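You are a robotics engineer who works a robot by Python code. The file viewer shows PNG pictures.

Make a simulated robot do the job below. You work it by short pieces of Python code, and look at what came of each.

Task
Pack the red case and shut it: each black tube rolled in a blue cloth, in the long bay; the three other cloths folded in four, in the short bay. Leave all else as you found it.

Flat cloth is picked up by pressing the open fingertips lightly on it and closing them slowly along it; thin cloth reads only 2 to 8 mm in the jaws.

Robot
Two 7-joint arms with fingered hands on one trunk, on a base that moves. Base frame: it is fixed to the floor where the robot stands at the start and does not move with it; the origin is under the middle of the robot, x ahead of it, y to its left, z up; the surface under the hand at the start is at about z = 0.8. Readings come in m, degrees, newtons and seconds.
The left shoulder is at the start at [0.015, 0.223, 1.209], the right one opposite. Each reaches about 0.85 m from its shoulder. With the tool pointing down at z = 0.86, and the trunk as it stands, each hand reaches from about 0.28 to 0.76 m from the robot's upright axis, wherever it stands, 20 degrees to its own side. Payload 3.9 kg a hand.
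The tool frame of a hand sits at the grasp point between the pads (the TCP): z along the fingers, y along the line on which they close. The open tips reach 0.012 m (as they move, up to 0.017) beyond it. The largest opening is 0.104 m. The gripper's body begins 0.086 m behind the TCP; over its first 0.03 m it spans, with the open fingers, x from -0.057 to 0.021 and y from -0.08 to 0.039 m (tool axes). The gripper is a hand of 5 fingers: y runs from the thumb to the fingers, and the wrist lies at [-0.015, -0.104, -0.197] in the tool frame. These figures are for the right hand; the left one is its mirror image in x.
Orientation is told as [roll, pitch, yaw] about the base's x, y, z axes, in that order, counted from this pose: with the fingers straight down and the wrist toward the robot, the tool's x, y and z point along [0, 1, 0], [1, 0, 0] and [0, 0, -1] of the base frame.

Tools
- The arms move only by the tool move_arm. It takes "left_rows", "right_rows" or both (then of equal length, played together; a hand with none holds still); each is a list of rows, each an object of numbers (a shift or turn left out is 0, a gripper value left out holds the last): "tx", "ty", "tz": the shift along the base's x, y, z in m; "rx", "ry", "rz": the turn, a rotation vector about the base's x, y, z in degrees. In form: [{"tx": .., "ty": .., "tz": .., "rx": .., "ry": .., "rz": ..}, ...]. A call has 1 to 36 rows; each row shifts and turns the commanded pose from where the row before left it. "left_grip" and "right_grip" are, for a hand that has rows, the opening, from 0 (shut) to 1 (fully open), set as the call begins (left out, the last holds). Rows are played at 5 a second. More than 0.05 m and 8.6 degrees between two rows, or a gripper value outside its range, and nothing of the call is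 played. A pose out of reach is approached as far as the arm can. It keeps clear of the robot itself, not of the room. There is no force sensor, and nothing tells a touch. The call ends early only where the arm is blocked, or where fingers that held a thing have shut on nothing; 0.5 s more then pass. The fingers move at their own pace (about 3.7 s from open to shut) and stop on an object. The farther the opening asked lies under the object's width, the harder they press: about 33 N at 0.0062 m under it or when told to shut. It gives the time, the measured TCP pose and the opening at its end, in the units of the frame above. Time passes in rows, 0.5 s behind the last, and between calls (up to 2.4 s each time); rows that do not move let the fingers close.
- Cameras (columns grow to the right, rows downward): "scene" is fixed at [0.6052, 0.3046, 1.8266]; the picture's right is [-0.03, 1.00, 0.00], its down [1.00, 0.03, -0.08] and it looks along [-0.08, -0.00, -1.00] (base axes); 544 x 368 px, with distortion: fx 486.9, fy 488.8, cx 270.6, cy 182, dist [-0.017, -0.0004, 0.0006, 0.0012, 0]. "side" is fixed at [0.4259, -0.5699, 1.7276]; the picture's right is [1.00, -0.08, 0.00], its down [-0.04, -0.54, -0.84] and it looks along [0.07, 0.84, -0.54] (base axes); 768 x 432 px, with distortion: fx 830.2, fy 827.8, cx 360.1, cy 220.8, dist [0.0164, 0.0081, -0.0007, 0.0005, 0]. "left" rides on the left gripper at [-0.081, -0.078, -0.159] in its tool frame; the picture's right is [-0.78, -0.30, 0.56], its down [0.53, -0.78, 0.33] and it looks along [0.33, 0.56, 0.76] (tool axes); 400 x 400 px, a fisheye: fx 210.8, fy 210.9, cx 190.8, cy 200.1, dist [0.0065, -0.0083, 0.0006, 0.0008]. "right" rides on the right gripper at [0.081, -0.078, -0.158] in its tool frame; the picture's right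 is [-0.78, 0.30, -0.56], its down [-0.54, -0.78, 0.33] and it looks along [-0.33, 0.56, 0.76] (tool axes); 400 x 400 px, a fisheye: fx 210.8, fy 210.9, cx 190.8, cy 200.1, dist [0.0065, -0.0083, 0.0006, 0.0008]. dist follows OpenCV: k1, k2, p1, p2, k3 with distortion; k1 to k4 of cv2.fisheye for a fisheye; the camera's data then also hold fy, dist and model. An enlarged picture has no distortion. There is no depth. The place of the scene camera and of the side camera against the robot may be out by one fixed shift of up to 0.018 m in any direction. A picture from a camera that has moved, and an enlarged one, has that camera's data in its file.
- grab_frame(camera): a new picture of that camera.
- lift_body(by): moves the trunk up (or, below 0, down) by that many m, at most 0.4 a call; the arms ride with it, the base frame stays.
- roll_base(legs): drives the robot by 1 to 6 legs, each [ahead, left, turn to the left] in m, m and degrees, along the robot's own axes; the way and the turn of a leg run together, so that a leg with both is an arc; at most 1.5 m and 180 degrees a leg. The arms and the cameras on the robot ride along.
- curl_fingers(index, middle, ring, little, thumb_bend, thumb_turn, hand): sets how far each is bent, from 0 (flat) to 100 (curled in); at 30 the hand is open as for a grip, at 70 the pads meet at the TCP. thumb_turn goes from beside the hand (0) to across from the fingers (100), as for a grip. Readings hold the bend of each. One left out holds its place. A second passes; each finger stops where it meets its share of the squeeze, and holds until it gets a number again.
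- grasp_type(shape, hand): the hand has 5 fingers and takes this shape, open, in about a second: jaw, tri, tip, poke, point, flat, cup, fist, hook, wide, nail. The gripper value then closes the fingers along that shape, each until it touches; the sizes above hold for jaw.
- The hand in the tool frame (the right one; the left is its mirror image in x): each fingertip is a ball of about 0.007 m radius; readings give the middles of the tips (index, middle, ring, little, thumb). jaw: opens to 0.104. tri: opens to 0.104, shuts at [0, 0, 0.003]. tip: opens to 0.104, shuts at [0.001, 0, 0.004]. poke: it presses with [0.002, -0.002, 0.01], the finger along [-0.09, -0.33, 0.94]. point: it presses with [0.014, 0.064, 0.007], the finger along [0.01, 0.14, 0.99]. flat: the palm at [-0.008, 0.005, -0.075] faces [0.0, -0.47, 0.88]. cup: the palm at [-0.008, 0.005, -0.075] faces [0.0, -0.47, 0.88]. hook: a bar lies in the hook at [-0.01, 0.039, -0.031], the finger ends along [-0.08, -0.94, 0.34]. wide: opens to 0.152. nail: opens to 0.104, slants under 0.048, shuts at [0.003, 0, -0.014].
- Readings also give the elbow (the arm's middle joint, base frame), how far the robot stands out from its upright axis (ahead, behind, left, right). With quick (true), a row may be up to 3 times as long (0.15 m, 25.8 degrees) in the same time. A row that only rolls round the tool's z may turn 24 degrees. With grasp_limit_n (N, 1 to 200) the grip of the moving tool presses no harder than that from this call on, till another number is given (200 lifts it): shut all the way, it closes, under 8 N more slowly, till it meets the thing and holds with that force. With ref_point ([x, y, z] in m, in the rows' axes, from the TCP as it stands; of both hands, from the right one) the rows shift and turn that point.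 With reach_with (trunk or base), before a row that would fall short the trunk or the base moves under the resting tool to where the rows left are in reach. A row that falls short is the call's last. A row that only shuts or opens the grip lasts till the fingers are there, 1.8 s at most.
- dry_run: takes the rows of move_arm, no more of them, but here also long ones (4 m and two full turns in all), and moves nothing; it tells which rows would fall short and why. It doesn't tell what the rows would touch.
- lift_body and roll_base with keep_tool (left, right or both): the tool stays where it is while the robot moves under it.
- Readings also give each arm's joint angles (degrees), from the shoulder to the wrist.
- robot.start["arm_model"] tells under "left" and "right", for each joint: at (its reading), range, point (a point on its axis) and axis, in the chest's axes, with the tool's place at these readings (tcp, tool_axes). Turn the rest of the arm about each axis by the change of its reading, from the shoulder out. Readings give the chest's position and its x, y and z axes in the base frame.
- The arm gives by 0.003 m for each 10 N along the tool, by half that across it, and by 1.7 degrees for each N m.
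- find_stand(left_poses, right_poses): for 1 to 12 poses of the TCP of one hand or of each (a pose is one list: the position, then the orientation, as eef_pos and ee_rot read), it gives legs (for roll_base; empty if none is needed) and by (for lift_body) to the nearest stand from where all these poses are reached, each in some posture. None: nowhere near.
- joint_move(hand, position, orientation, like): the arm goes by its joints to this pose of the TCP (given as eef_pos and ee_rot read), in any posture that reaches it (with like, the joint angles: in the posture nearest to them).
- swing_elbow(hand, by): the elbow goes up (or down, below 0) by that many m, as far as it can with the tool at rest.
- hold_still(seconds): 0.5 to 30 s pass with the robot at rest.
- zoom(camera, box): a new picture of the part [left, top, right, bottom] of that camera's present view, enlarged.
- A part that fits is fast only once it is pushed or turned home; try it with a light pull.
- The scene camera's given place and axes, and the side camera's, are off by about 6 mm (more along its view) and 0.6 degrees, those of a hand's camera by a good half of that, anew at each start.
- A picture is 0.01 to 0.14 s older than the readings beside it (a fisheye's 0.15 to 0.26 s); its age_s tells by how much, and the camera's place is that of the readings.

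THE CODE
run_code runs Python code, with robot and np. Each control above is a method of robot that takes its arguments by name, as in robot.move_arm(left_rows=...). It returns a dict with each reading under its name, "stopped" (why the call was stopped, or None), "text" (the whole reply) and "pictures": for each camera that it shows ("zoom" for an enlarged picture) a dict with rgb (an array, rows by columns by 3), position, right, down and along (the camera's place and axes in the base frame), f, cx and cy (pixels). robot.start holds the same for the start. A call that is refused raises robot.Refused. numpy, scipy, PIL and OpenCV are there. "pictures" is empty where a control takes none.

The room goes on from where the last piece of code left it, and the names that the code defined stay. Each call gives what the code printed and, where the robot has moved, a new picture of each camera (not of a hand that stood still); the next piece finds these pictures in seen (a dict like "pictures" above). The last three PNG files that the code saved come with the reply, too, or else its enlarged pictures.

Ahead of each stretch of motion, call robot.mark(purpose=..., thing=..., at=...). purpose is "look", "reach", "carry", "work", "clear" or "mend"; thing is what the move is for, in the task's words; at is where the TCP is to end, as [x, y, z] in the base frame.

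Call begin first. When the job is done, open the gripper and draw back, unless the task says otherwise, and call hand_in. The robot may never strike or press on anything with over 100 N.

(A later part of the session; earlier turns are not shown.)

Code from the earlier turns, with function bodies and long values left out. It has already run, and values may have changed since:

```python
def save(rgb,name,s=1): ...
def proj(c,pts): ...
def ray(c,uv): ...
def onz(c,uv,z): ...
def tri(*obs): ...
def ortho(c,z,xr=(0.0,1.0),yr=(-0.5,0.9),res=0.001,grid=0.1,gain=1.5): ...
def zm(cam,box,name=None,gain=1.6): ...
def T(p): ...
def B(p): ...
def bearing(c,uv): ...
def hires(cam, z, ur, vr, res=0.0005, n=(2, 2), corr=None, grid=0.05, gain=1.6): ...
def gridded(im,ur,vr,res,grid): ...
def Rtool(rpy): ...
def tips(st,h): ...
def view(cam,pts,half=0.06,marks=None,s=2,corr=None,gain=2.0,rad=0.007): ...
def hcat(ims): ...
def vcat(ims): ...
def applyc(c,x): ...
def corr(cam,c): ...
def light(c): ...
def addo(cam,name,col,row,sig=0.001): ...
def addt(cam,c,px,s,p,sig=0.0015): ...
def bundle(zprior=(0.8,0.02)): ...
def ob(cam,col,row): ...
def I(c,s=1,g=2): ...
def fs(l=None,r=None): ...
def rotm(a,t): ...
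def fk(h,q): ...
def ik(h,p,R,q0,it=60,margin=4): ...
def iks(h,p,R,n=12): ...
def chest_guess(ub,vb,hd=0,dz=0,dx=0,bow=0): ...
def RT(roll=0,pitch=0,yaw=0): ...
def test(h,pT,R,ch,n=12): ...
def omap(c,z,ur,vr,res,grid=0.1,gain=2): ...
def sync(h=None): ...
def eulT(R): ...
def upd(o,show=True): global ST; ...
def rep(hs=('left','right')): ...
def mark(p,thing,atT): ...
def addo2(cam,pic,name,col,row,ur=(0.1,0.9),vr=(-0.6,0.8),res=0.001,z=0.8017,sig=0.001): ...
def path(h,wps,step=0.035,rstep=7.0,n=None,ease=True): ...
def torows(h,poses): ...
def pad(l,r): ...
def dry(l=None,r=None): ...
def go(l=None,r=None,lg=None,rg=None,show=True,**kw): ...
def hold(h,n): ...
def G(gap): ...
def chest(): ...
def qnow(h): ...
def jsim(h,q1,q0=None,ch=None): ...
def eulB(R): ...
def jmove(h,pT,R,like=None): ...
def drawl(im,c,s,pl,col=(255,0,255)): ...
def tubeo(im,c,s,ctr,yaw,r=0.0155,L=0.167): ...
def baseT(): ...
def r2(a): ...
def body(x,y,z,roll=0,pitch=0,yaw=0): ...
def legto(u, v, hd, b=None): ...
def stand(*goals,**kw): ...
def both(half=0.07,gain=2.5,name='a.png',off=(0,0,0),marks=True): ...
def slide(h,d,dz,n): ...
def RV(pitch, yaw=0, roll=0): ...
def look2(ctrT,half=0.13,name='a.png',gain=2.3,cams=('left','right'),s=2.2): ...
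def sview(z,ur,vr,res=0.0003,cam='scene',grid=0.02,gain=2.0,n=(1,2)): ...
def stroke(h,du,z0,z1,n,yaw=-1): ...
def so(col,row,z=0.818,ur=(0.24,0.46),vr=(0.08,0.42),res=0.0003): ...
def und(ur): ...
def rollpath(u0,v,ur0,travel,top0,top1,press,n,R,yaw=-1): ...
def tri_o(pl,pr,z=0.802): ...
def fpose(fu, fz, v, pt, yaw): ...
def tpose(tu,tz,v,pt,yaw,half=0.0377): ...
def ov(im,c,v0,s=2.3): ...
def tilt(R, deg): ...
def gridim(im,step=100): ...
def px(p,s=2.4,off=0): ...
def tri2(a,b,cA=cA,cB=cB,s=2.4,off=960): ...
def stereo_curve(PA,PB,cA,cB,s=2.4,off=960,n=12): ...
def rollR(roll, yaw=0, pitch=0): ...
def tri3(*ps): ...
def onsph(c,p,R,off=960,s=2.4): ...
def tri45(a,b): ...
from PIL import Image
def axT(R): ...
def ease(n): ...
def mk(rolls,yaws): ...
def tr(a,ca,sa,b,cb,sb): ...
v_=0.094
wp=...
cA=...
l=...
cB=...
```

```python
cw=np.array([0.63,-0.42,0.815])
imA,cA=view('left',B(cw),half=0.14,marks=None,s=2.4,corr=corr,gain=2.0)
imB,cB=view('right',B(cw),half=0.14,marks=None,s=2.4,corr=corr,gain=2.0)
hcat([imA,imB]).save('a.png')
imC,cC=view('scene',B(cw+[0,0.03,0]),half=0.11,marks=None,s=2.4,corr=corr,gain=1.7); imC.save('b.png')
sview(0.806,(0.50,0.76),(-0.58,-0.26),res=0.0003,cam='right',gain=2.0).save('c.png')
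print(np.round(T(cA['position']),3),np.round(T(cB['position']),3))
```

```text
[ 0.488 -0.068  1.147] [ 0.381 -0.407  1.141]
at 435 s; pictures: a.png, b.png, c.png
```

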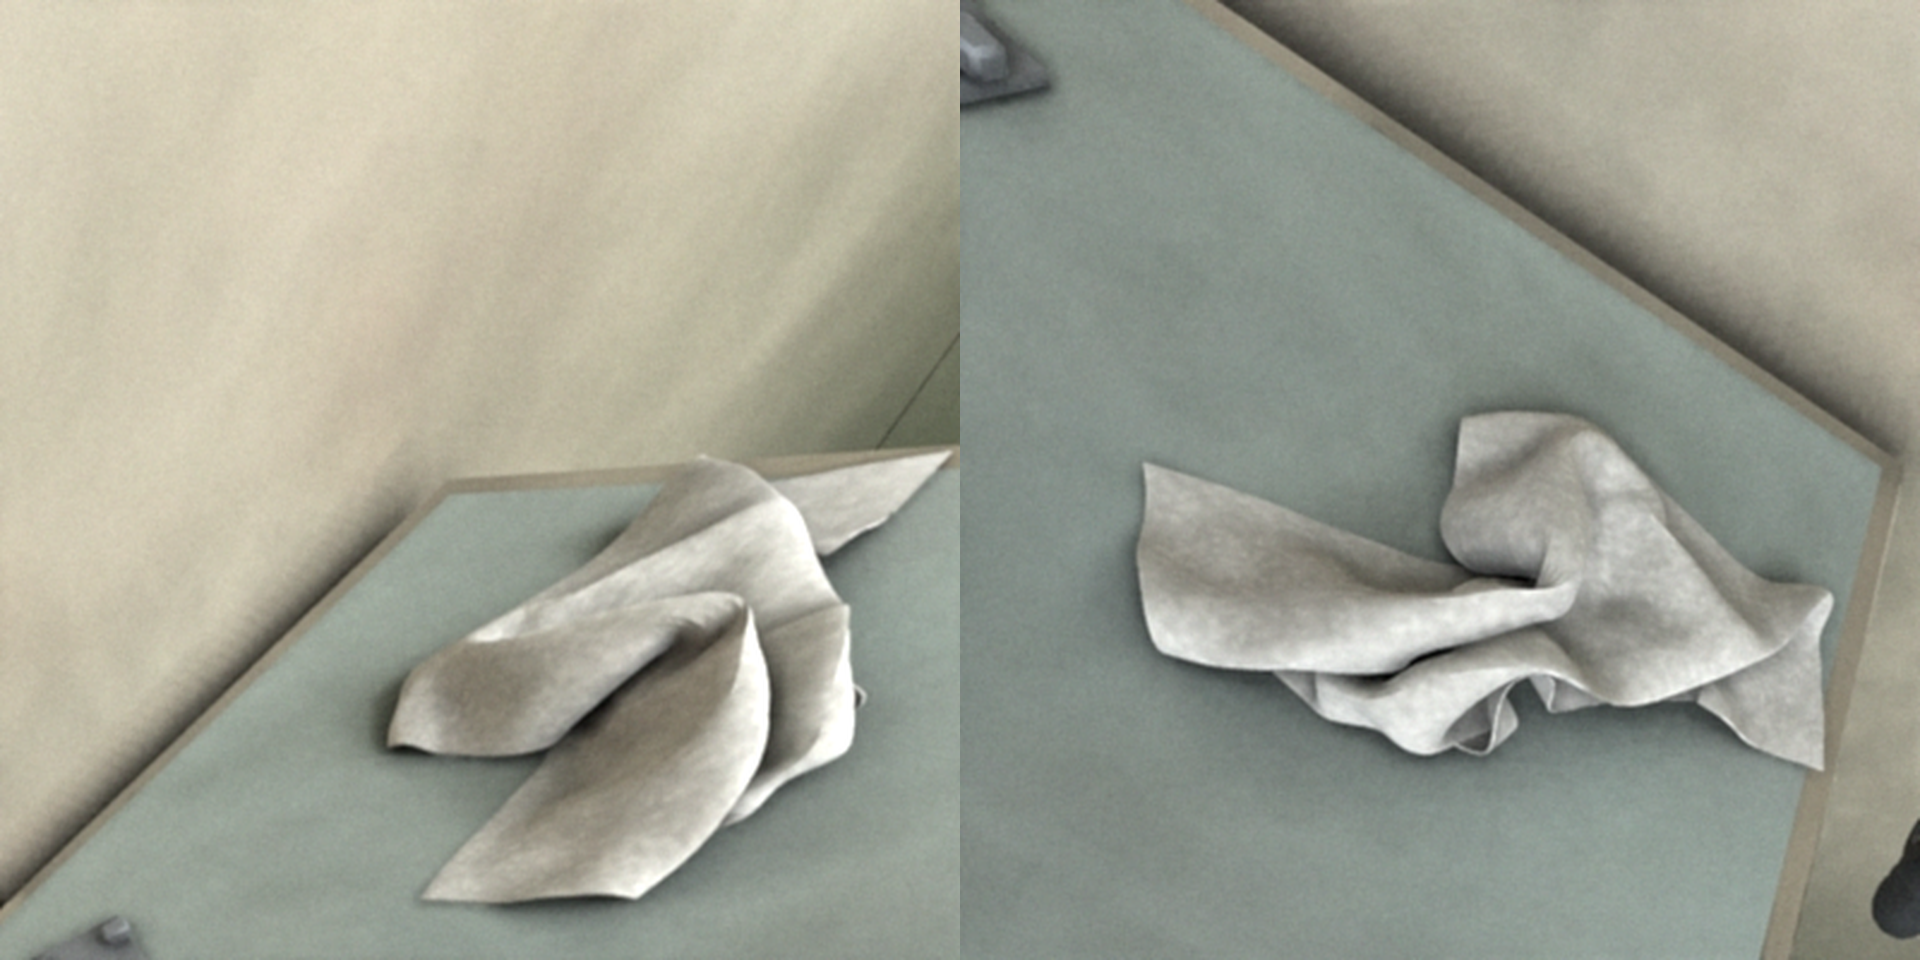

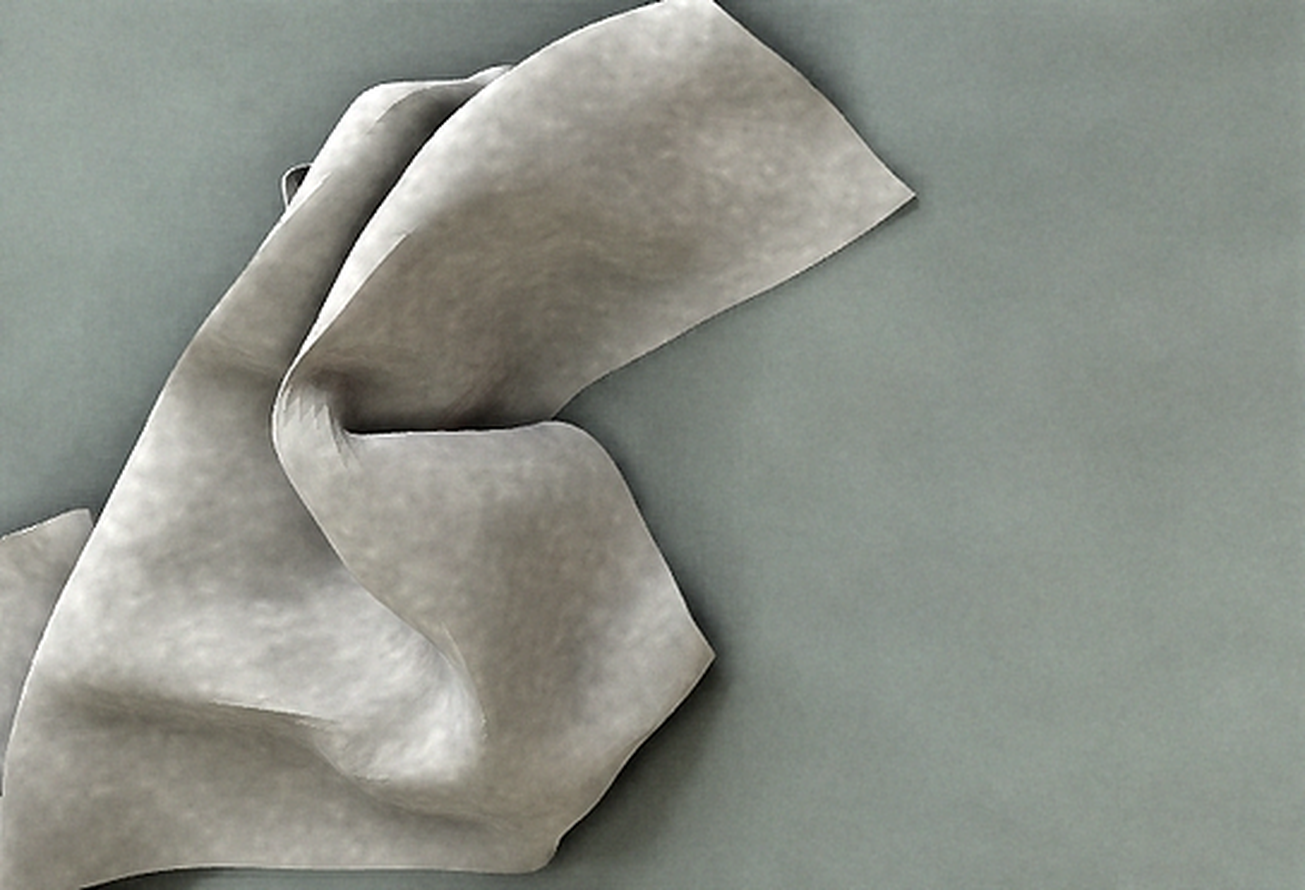

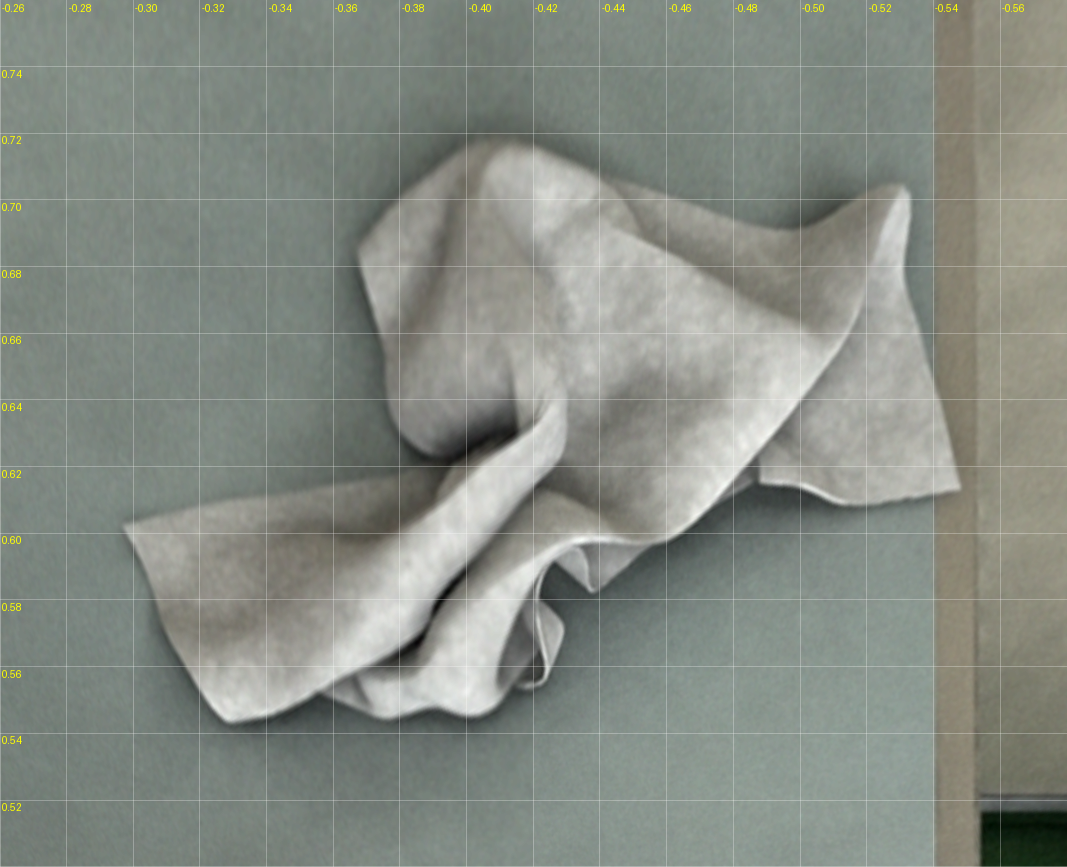

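```python
ca=np.array([0.58,-0.325,0.81])
imA,cA=view('left',B(ca),half=0.06,marks=None,s=2.4,corr=corr,gain=2.0)
imB,cB=view('right',B(ca),half=0.06,marks=None,s=2.4,corr=corr,gain=2.0)
hcat([imA,imB]).save('a.png')
imC,cC=view('scene',B(ca),half=0.06,marks=None,s=2.4,corr=corr,gain=1.7); imC.save('b.png')
```

```text
at 435 s; pictures: a.png, b.png
```

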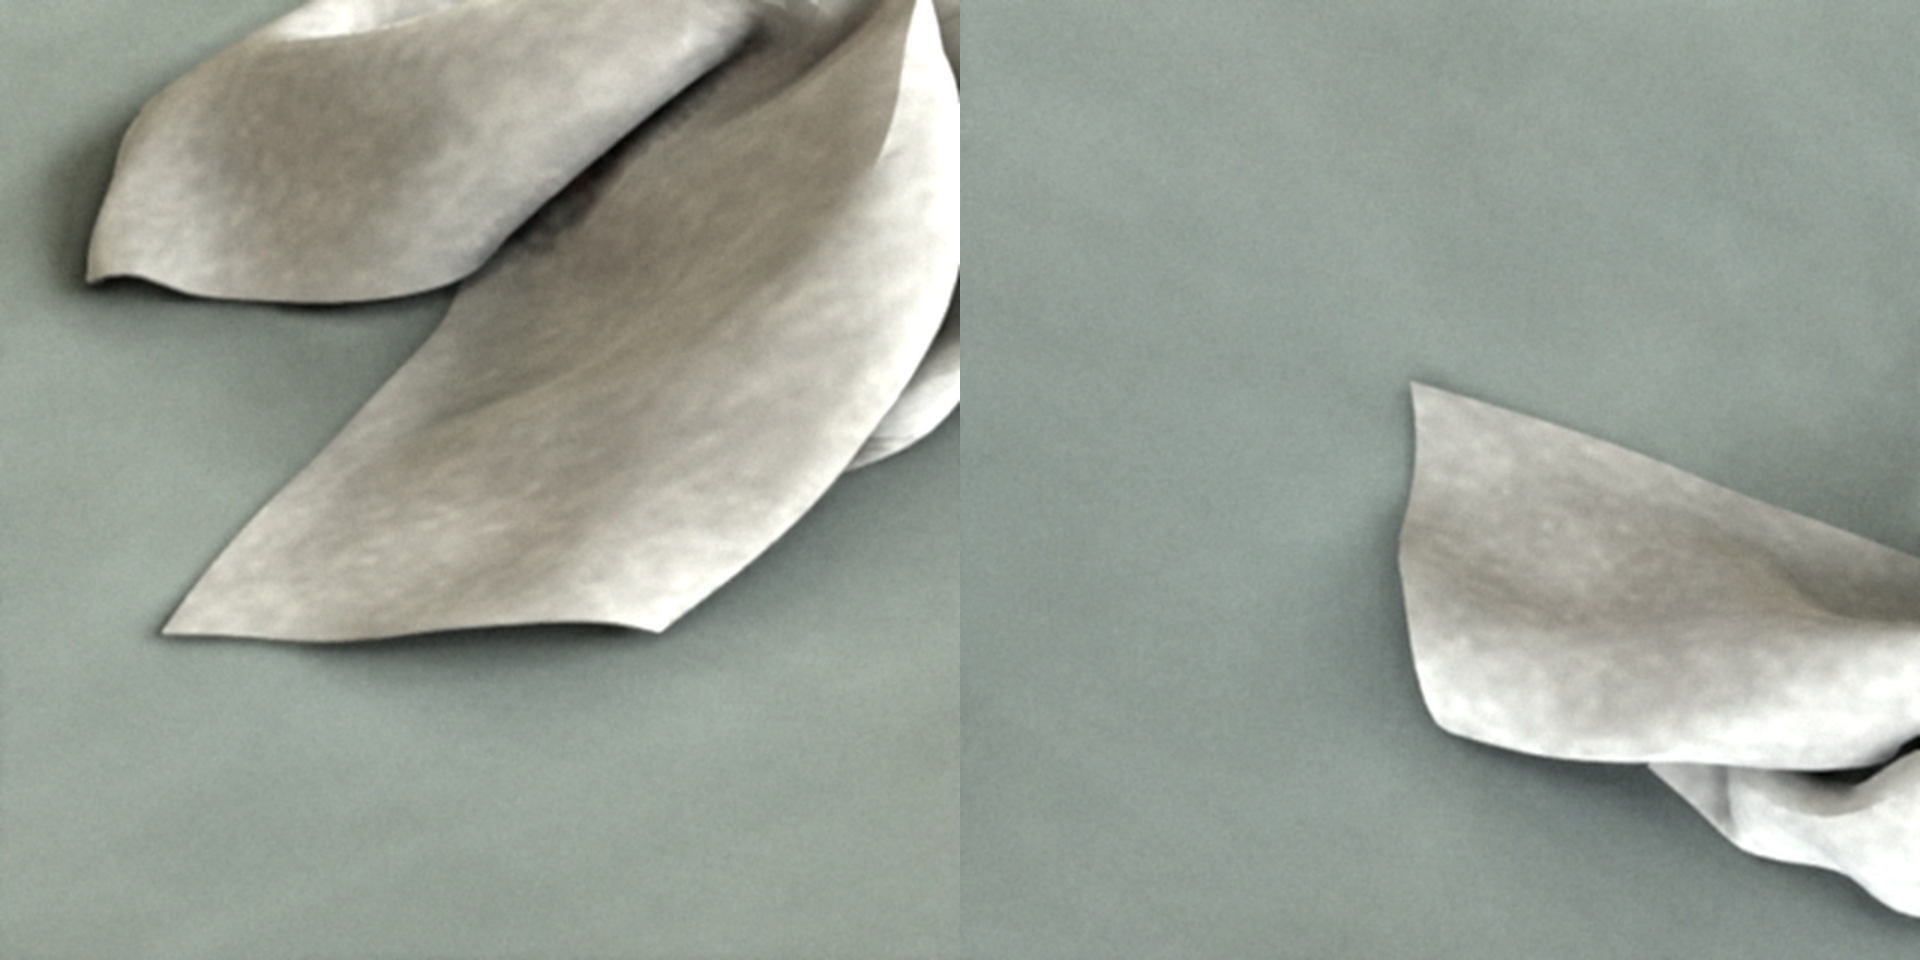

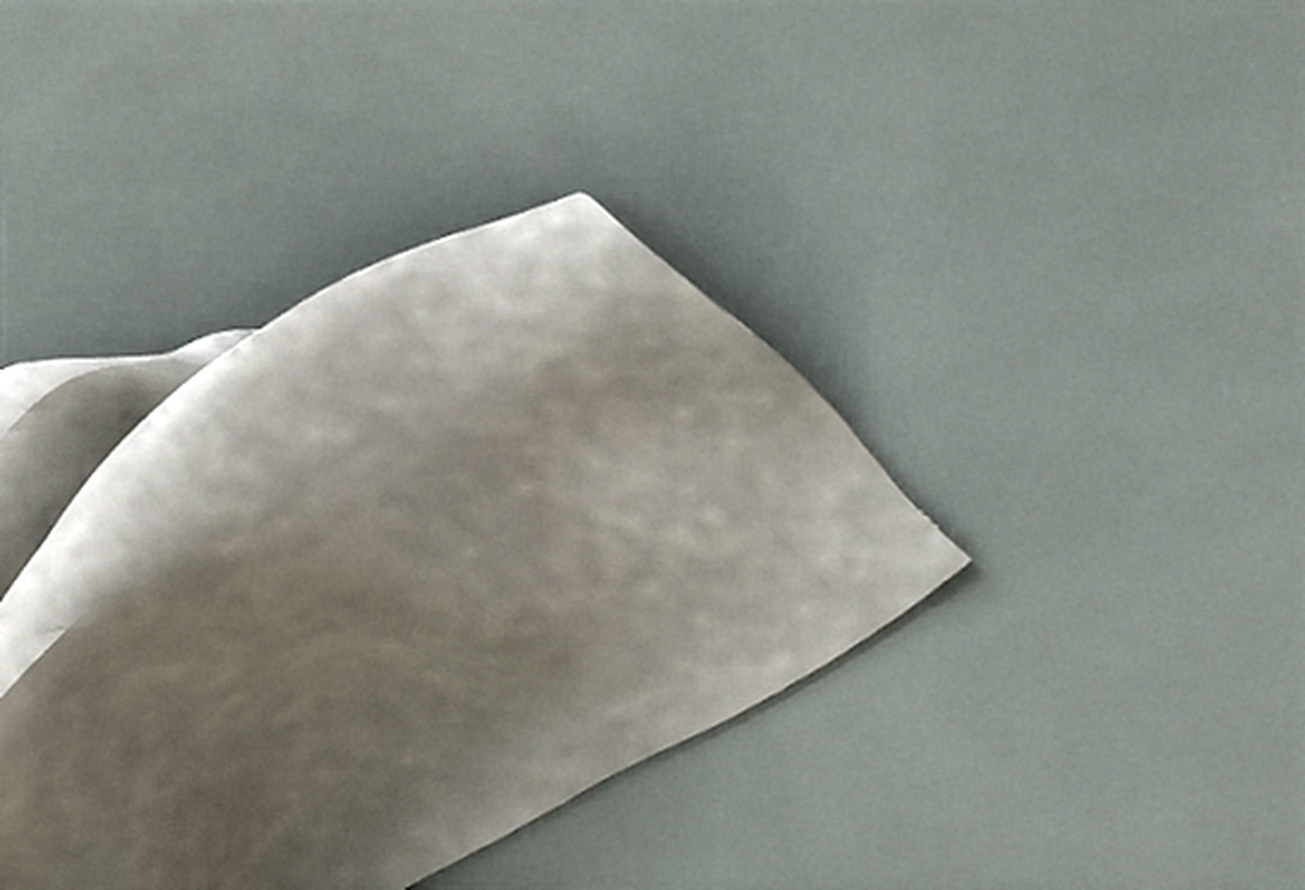

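```python
eA=[(163,632),(240,637),(320,642),(400,638),(480,627),(560,622),(615,624),(661,632)]
eB=[(1411,381),(1416,430),(1413,490),(1400,545),(1405,600),(1415,665),(1428,705),(1440,725)]
print(stereo_curve(eA,eB,cA,cB,n=12))
eC=[(971,561),(905,492),(850,425),(805,377),(740,322),(670,267),(620,222),(585,192)]
print(stereo_curve(eB,[(a+960,b) for a,b in eC],cB,cC,n=10) if False else '')
print(stereo_curve(eC,eB,cC,cB,n=10))
print(tri2((163,632),(1411,381),cA,cB), tri2((971,561),(1411,381),cC,cB))
print(tri2((661,632),(1440,725),cA,cB), tri2((585,192),(1440,725),cC,cB))
print('D?',tri2((87,284),(0,0),cA,cA) if False else np.round(T(onz(cA,px((87,284)),0.803)),3))
```

```text
[[ 0.6048 -0.2957  0.8004  0.0002]
 [ 0.5982 -0.2994  0.7993  0.0002]
 [ 0.5914 -0.3023  0.7993  0.0002]
 [ 0.5849 -0.3048  0.7998  0.0002]
 [ 0.5787 -0.3069  0.8016  0.0002]
 [ 0.5729 -0.3088  0.8039  0.0002]
 [ 0.5679 -0.3115  0.8057  0.    ]
 [ 0.5633 -0.314   0.8079  0.0002]
 [ 0.5585 -0.3167  0.8087  0.0002]
 [ 0.5539 -0.3195  0.8089  0.    ]
 [ 0.5491 -0.323   0.8073  0.    ]
 [ 0.5447 -0.3275  0.8033  0.001 ]]

[[ 0.6046 -0.2958  0.8017  0.    ]
 [ 0.5977 -0.2997  0.8002  0.    ]
 [ 0.5907 -0.3027  0.7999  0.    ]
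 [ 0.5836 -0.3054  0.8003  0.    ]
 [ 0.5769 -0.3076  0.8029  0.    ]
 [ 0.5708 -0.3099  0.8068  0.    ]
 [ 0.5645 -0.3134  0.8084  0.    ]
 [ 0.5585 -0.3167  0.8106  0.    ]
 [ 0.5519 -0.3207  0.8101  0.    ]
 [ 0.5455 -0.3251  0.809   0.0006]]
(array([ 0.6048, -0.2954,  0.8013]), [0.0005, 0.0005]) (array([ 0.6047, -0.2957,  0.8022]), [0.0001, 0.0001])
(array([ 0.5447, -0.3275,  0.8033]), [0.0005, 0.0005]) (array([ 0.5448, -0.3274,  0.8035]), [0.0004, 0.0004])
D? [[ 0.687 -0.367  0.803]]
at 435 s; pictures: none, as the robot has not moved
```

```python
ca=np.array([0.59,-0.385,0.825])
imA,cA=view('left',B(ca),half=0.07,marks=None,s=2.4,corr=corr,gain=1.8)
imB,cB=view('right',B(ca),half=0.07,marks=None,s=2.4,corr=corr,gain=1.8)
hcat([imA,imB]).save('a.png')
imC,cC=view('scene',B(ca),half=0.06,marks=None,s=2.4,corr=corr,gain=1.6); imC.save('b.png')
```

```text
at 435 s; pictures: a.png, b.png
```

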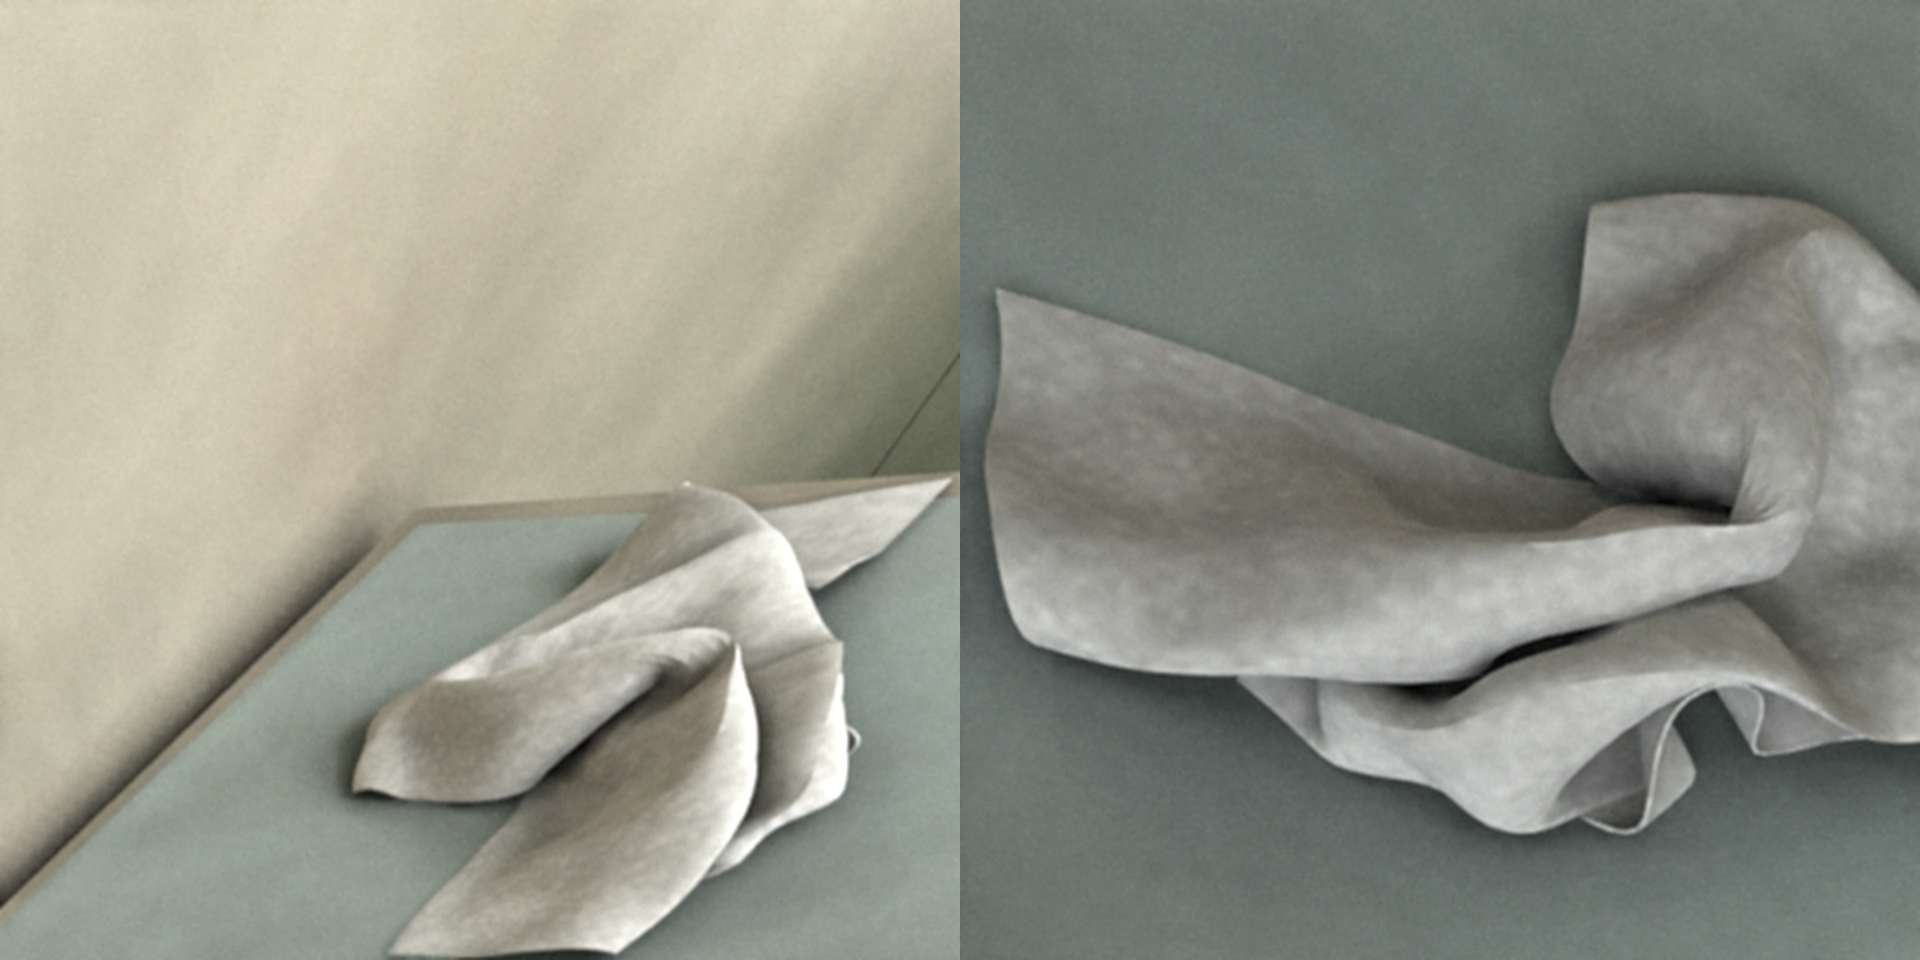

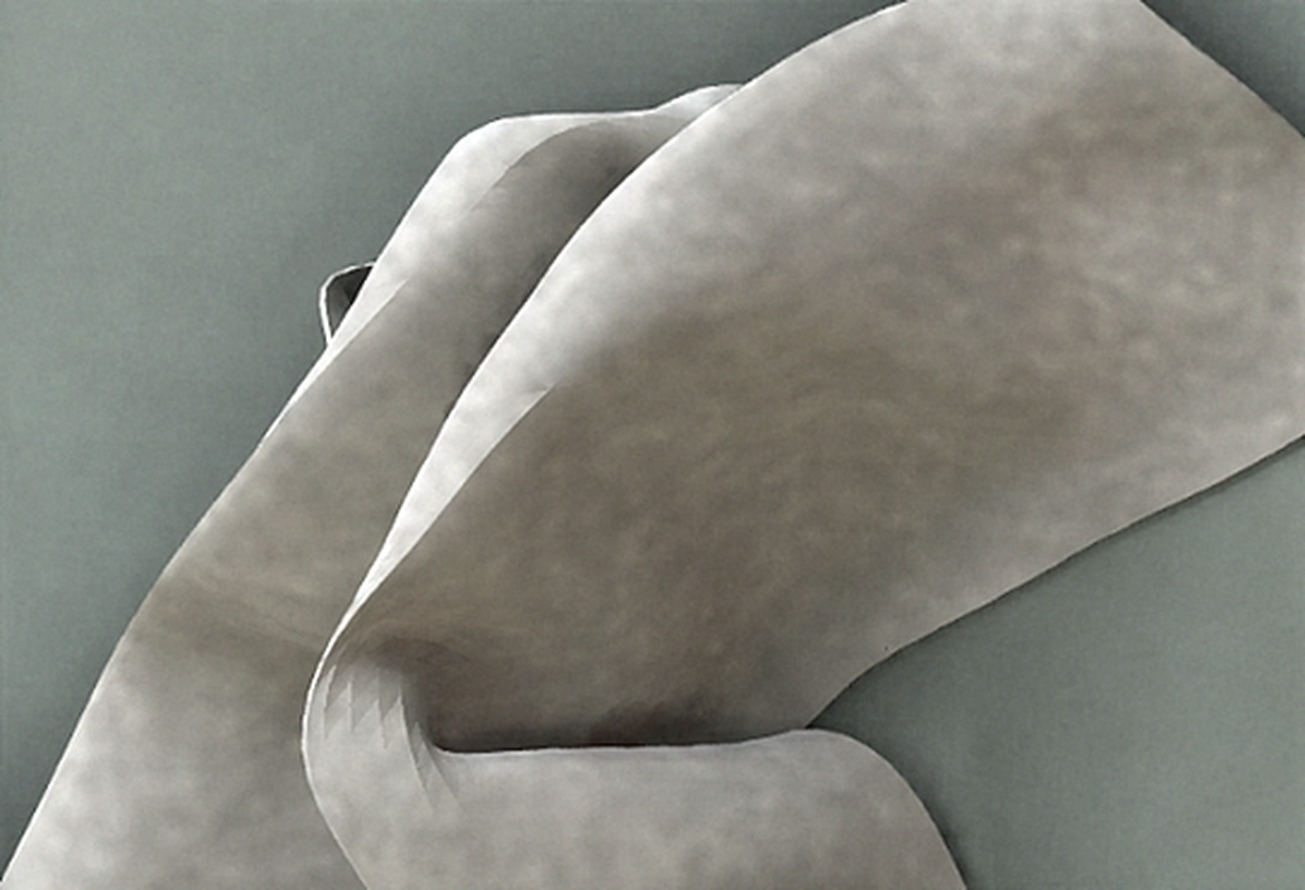

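```python
print(tri2((550,388),(1530,543),cC,cB), tri2((700,750),(1530,543),cA,cB))
print(stereo_curve([(550,388),(480,462),(420,537),(360,605)],[(1530,543),(1600,538),(1670,527),(1740,524),(1775,517)],cC,cB,n=5))
print(tri2((737,645),(1775,517),cA,cB))
print('2nd ridge',stereo_curve([(410,278),(340,345),(290,405)],[(1585,680),(1650,668),(1720,668),(1790,690)],cC,cB,n=4))
print('bump',tri2((510,168),(1460,722),cC,cB))
```

```text
(array([ 0.5793, -0.3879,  0.8417]), [0.0006, 0.0006]) (array([ 0.5822, -0.3875,  0.8353]), [0.0016, 0.0016])
[[ 0.5793 -0.3879  0.8417  0.0012]
 [ 0.5832 -0.394   0.8433  0.    ]
 [ 0.5876 -0.4003  0.8448  0.0002]
 [ 0.5922 -0.4065  0.8466  0.0002]
 [ 0.5966 -0.4133  0.8477  0.0002]]
(array([ 0.603 , -0.421 ,  0.8456]), [0.0023, 0.0023])
2nd ridge [[ 0.5614 -0.4035  0.8365  0.0038]
 [ 0.5636 -0.407   0.8383  0.    ]
 [ 0.567  -0.412   0.8404  0.0002]
 [ 0.5706 -0.4176  0.8407  0.    ]]
bump (array([ 0.5506, -0.3906,  0.8273]), [0.0002, 0.0002])
at 435 s; pictures: none, as the robot has not moved
```

```python
sync()
Rw=RT(0,0,25)
pw=np.array([0.564,-0.352,0.8130])
r=path('right',[((0.53,-0.40,0.92),RT(0,0,14)),(pw+[0,0,0.035],Rw),(pw,Rw)],n=14)
l=path('left',[((0.50,0.0,0.96),rollR(-20,-10)),((0.43,-0.01,0.92),rollR(-40,-10))],n=14)
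if dry(l,r):
    mark('reach','white cloth',pw)
    go(l,r,rg=G(0.042),lg=G(0.035),show=False)
    go(None,hold('right',9),rg=0)
    imA,cA=view('left',B(pw),half=0.10,marks=None,s=2.4,corr=corr,gain=1.9)
    imB,cB=view('right',B(pw),half=0.08,marks=None,s=2.4,corr=corr,gain=1.9)
    hcat([imA,imB]).save('a.png')
```

```text
DRY 14 rows: every row is in reach
   right errT [ 0.0005 -0.0002  0.0015] ang 0.2
t 442.4 stopped None | baseT [-0.0231 -0.1473] -9.9 chest z 1.2107
  right T [ 0.5645 -0.3522  0.8145] [-0.1  0.2 25.1] gap 0.0 q [78.8, 24.4, -107.2, 63.5, 82.0, -28.7, 11.4] elbowT [ 0.23 -0.54  1.14]
at 442 s; pictures: scene, right, left, side, a.png
```

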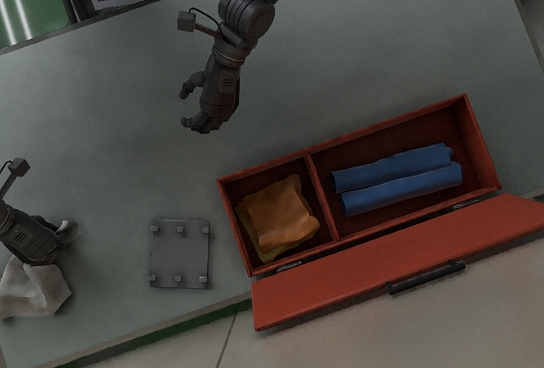

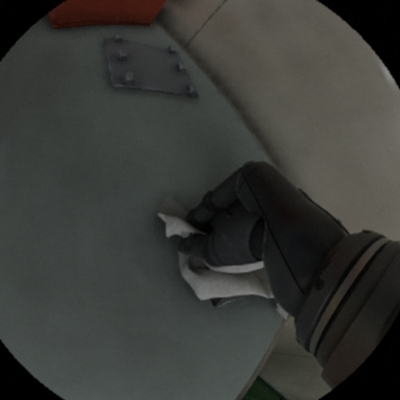

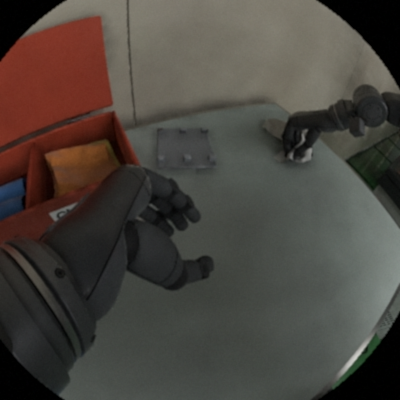

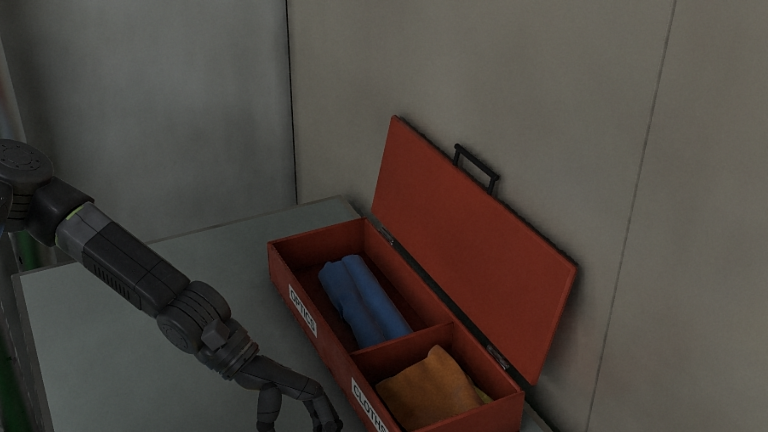

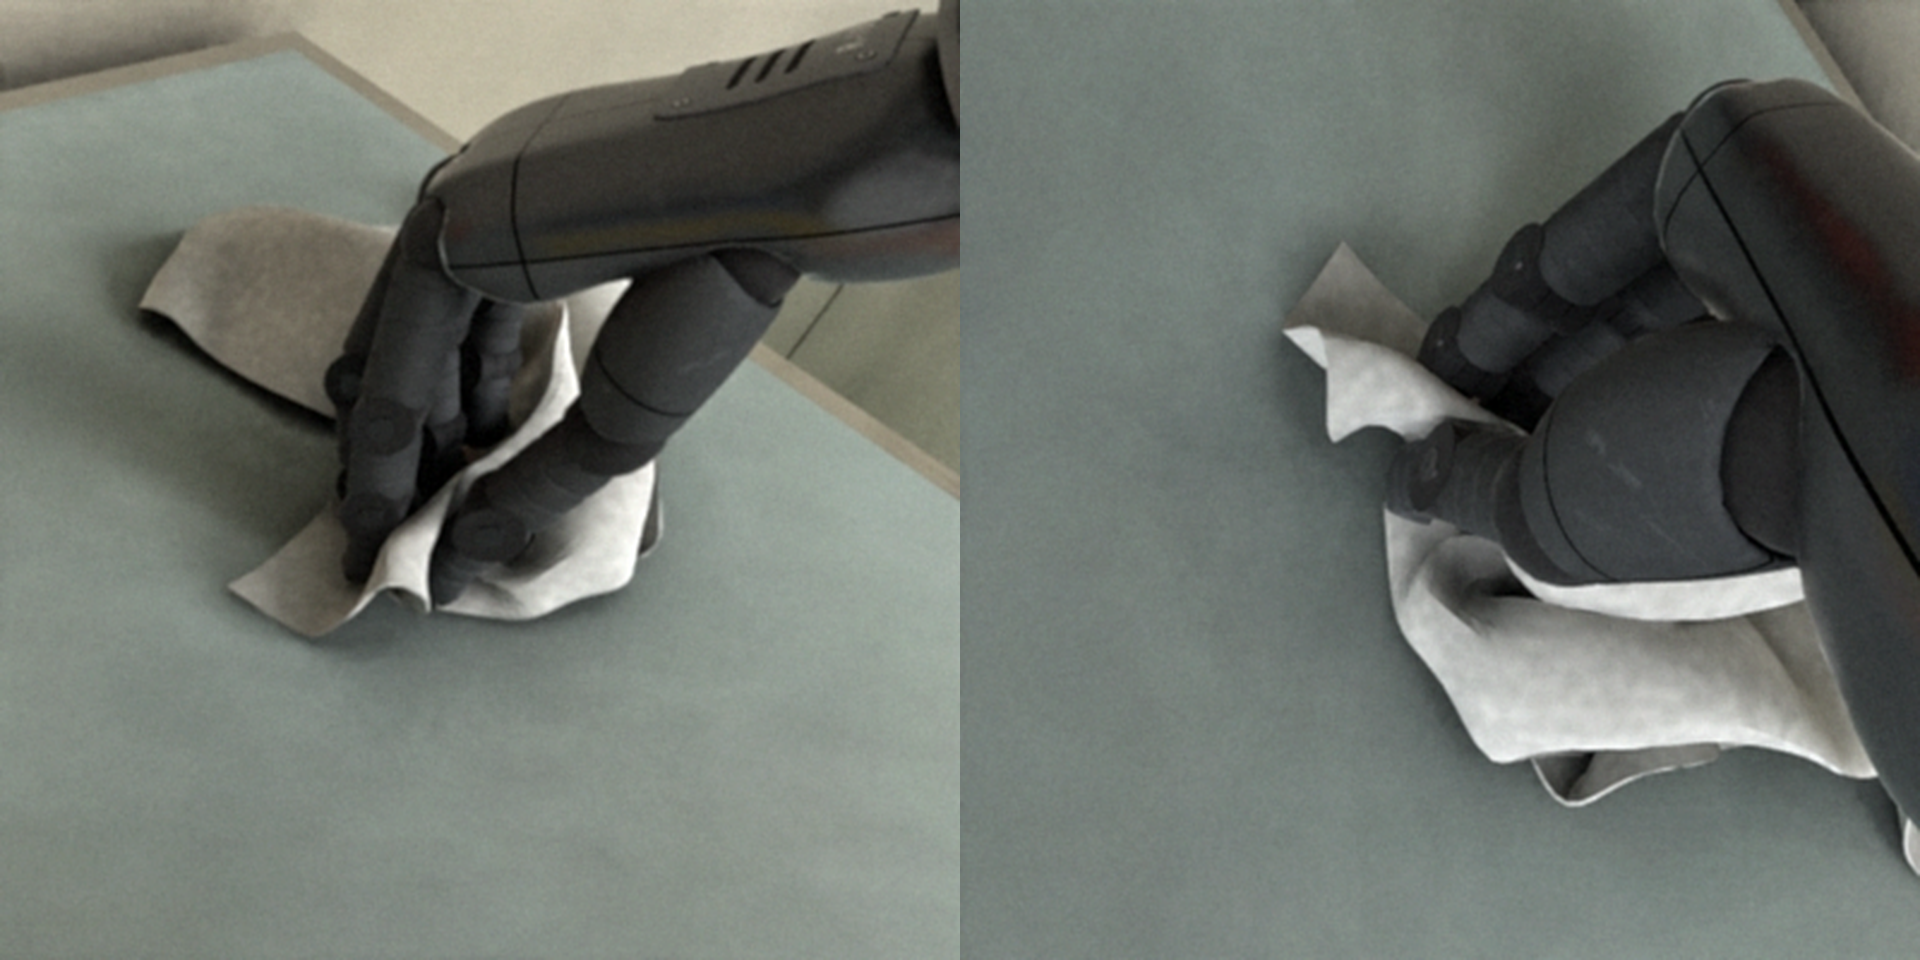

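```python
sync()
r=path('right',[((0.562,-0.355,0.90),RT(0,0,25)),((0.54,-0.33,1.06),rollR(10,18,-8)),((0.48,-0.24,1.205),rollR(25,10,-18))],n=18)
if dry(None,r):
    mark('carry','white cloth',[0.48,-0.24,1.205])
    go(None,r)
    robot.hold_still(seconds=1.0)
    c_=np.array([0.48,-0.24,1.02])
    imA,cA=view('left',B(c_),half=0.20,marks=None,s=2.4,corr=corr,gain=1.9)
    imB,cB=view('right',B(c_),half=0.14,marks=None,s=2.4,corr=corr,gain=1.9)
    hcat([imA,imB]).save('a.png')
    imC,cC=view('scene',B(c_),half=0.10,marks=None,s=2.4,corr=corr,gain=1.6); imC.save('b.png')
```

```text
DRY 18 rows: every row is in reach
   right errT [-0.0006  0.0012 -0.0008] ang 0.4
t 446.6 stopped None | baseT [-0.0231 -0.1473] -9.9 chest z 1.2111
  right T [ 0.4794 -0.2388  1.2042] [ 26.  -16.5   2.5] gap 0.0 q [112.8, 39.1, -93.2, 109.0, 69.6, -47.9, 77.6] elbowT [ 0.17 -0.6   1.31]
at 449 s; pictures: scene, right, side, a.png, b.png
```

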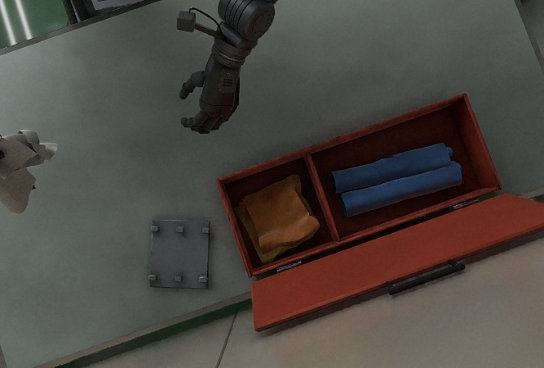

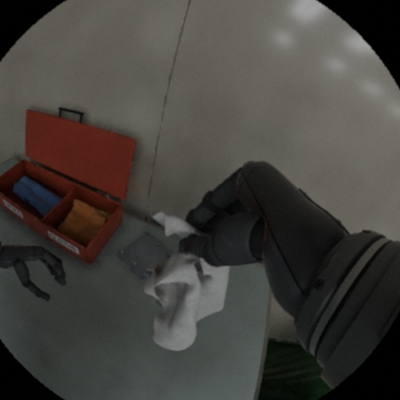

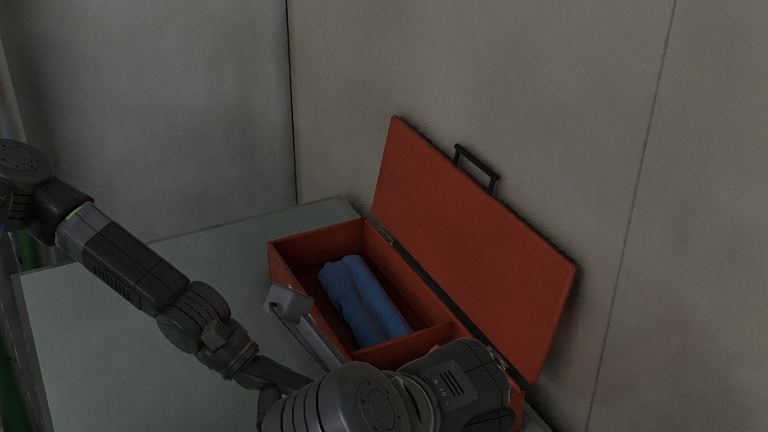

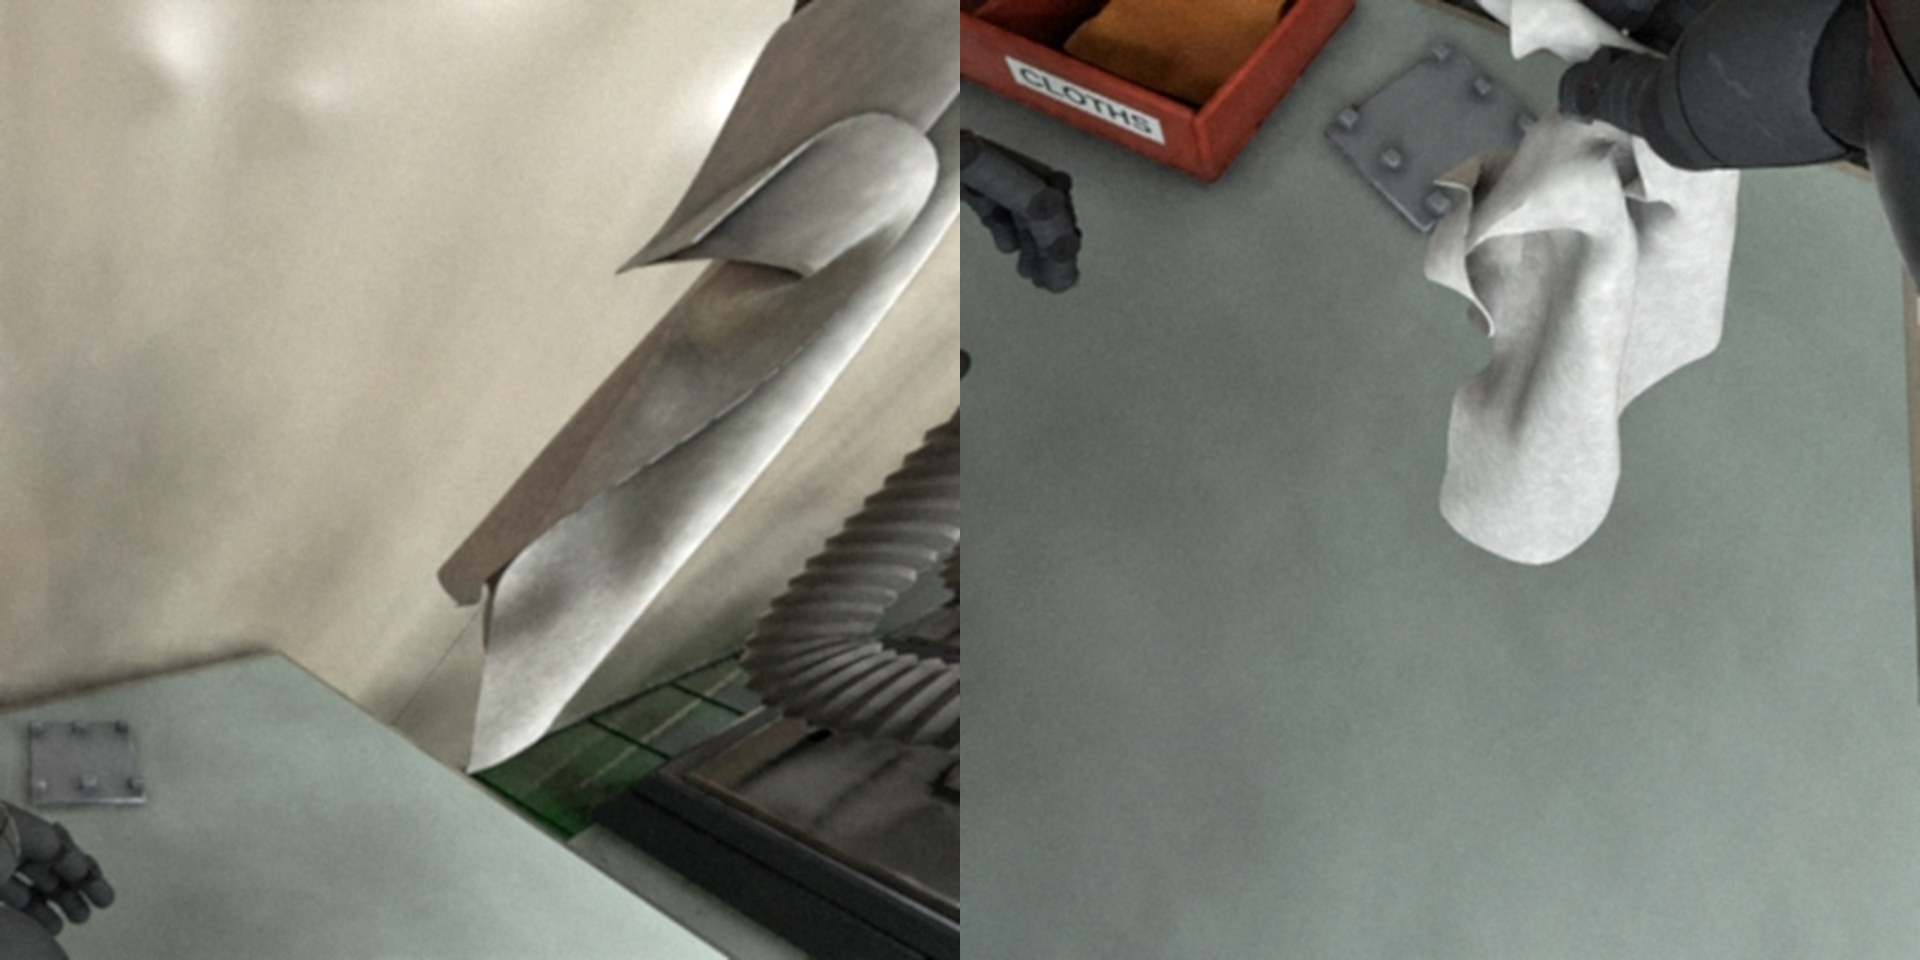

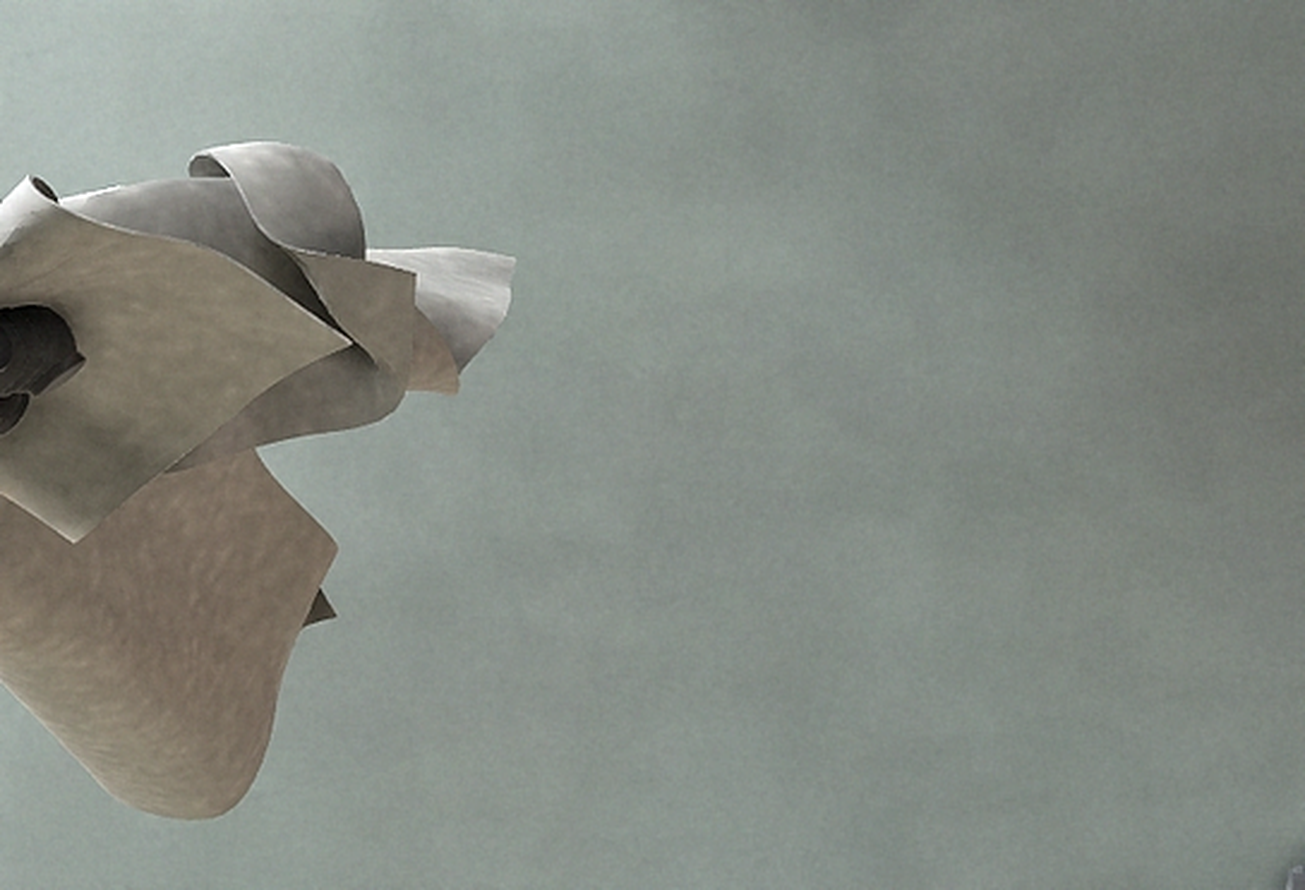

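```python
print('mid',tri2((617,272),(415,272),cA,cC,2.4,0), tri2((415,272),(1435,183),cC,cB))
print('low',tri2((468,772),(515,258),cA,cC,2.4,0),tri2((468,772),(457,393),cA,cC,2.4,0))
print('x',tri2((457,604),(336,616),cA,cC,2.4,0),tri2((440,575),(338,548),cA,cC,2.4,0), tri2((457,604),(457,393),cA,cC,2.4,0))
imA2,cA2=view('left',B([0.48,-0.22,1.12]),half=0.13,marks=None,s=2.4,corr=corr,gain=2.1)
imB2,cB2=view('right',B([0.48,-0.21,1.17]),half=0.08,marks=None,s=2.4,corr=corr,gain=2.1)
hcat([imA2,imB2]).save('a.png')
imA3,cA3=view('left',B([0.47,-0.24,0.97]),half=0.09,marks=None,s=2.4,corr=corr,gain=2.1)
imA3.save('b.png')
Image.fromarray((np.clip(robot.grab_frame(camera='left')['pictures']['left']['rgb']*2.0,0,255)).astype(np.uint8)).resize((1000,1000),Image.BICUBIC).save('c.png')
```

```text
mid (array([ 0.4766, -0.1984,  1.1209]), [0.008, 0.008]) (array([ 0.4703, -0.2018,  1.1242]), [0.0004, 0.0004])
low (array([ 0.4232, -0.2477,  0.9527]), [0.0014, 0.0014]) (array([ 0.4362, -0.2801,  0.9332]), [0.0083, 0.0083])
x (array([ 0.5007, -0.2825,  1.011 ]), [0.0006, 0.0006]) (array([ 0.5005, -0.2633,  1.0296]), [0.0106, 0.0106]) (array([ 0.4744, -0.2351,  1.0266]), [0.0068, 0.0068])
at 449 s; pictures: a.png, b.png, c.png
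```

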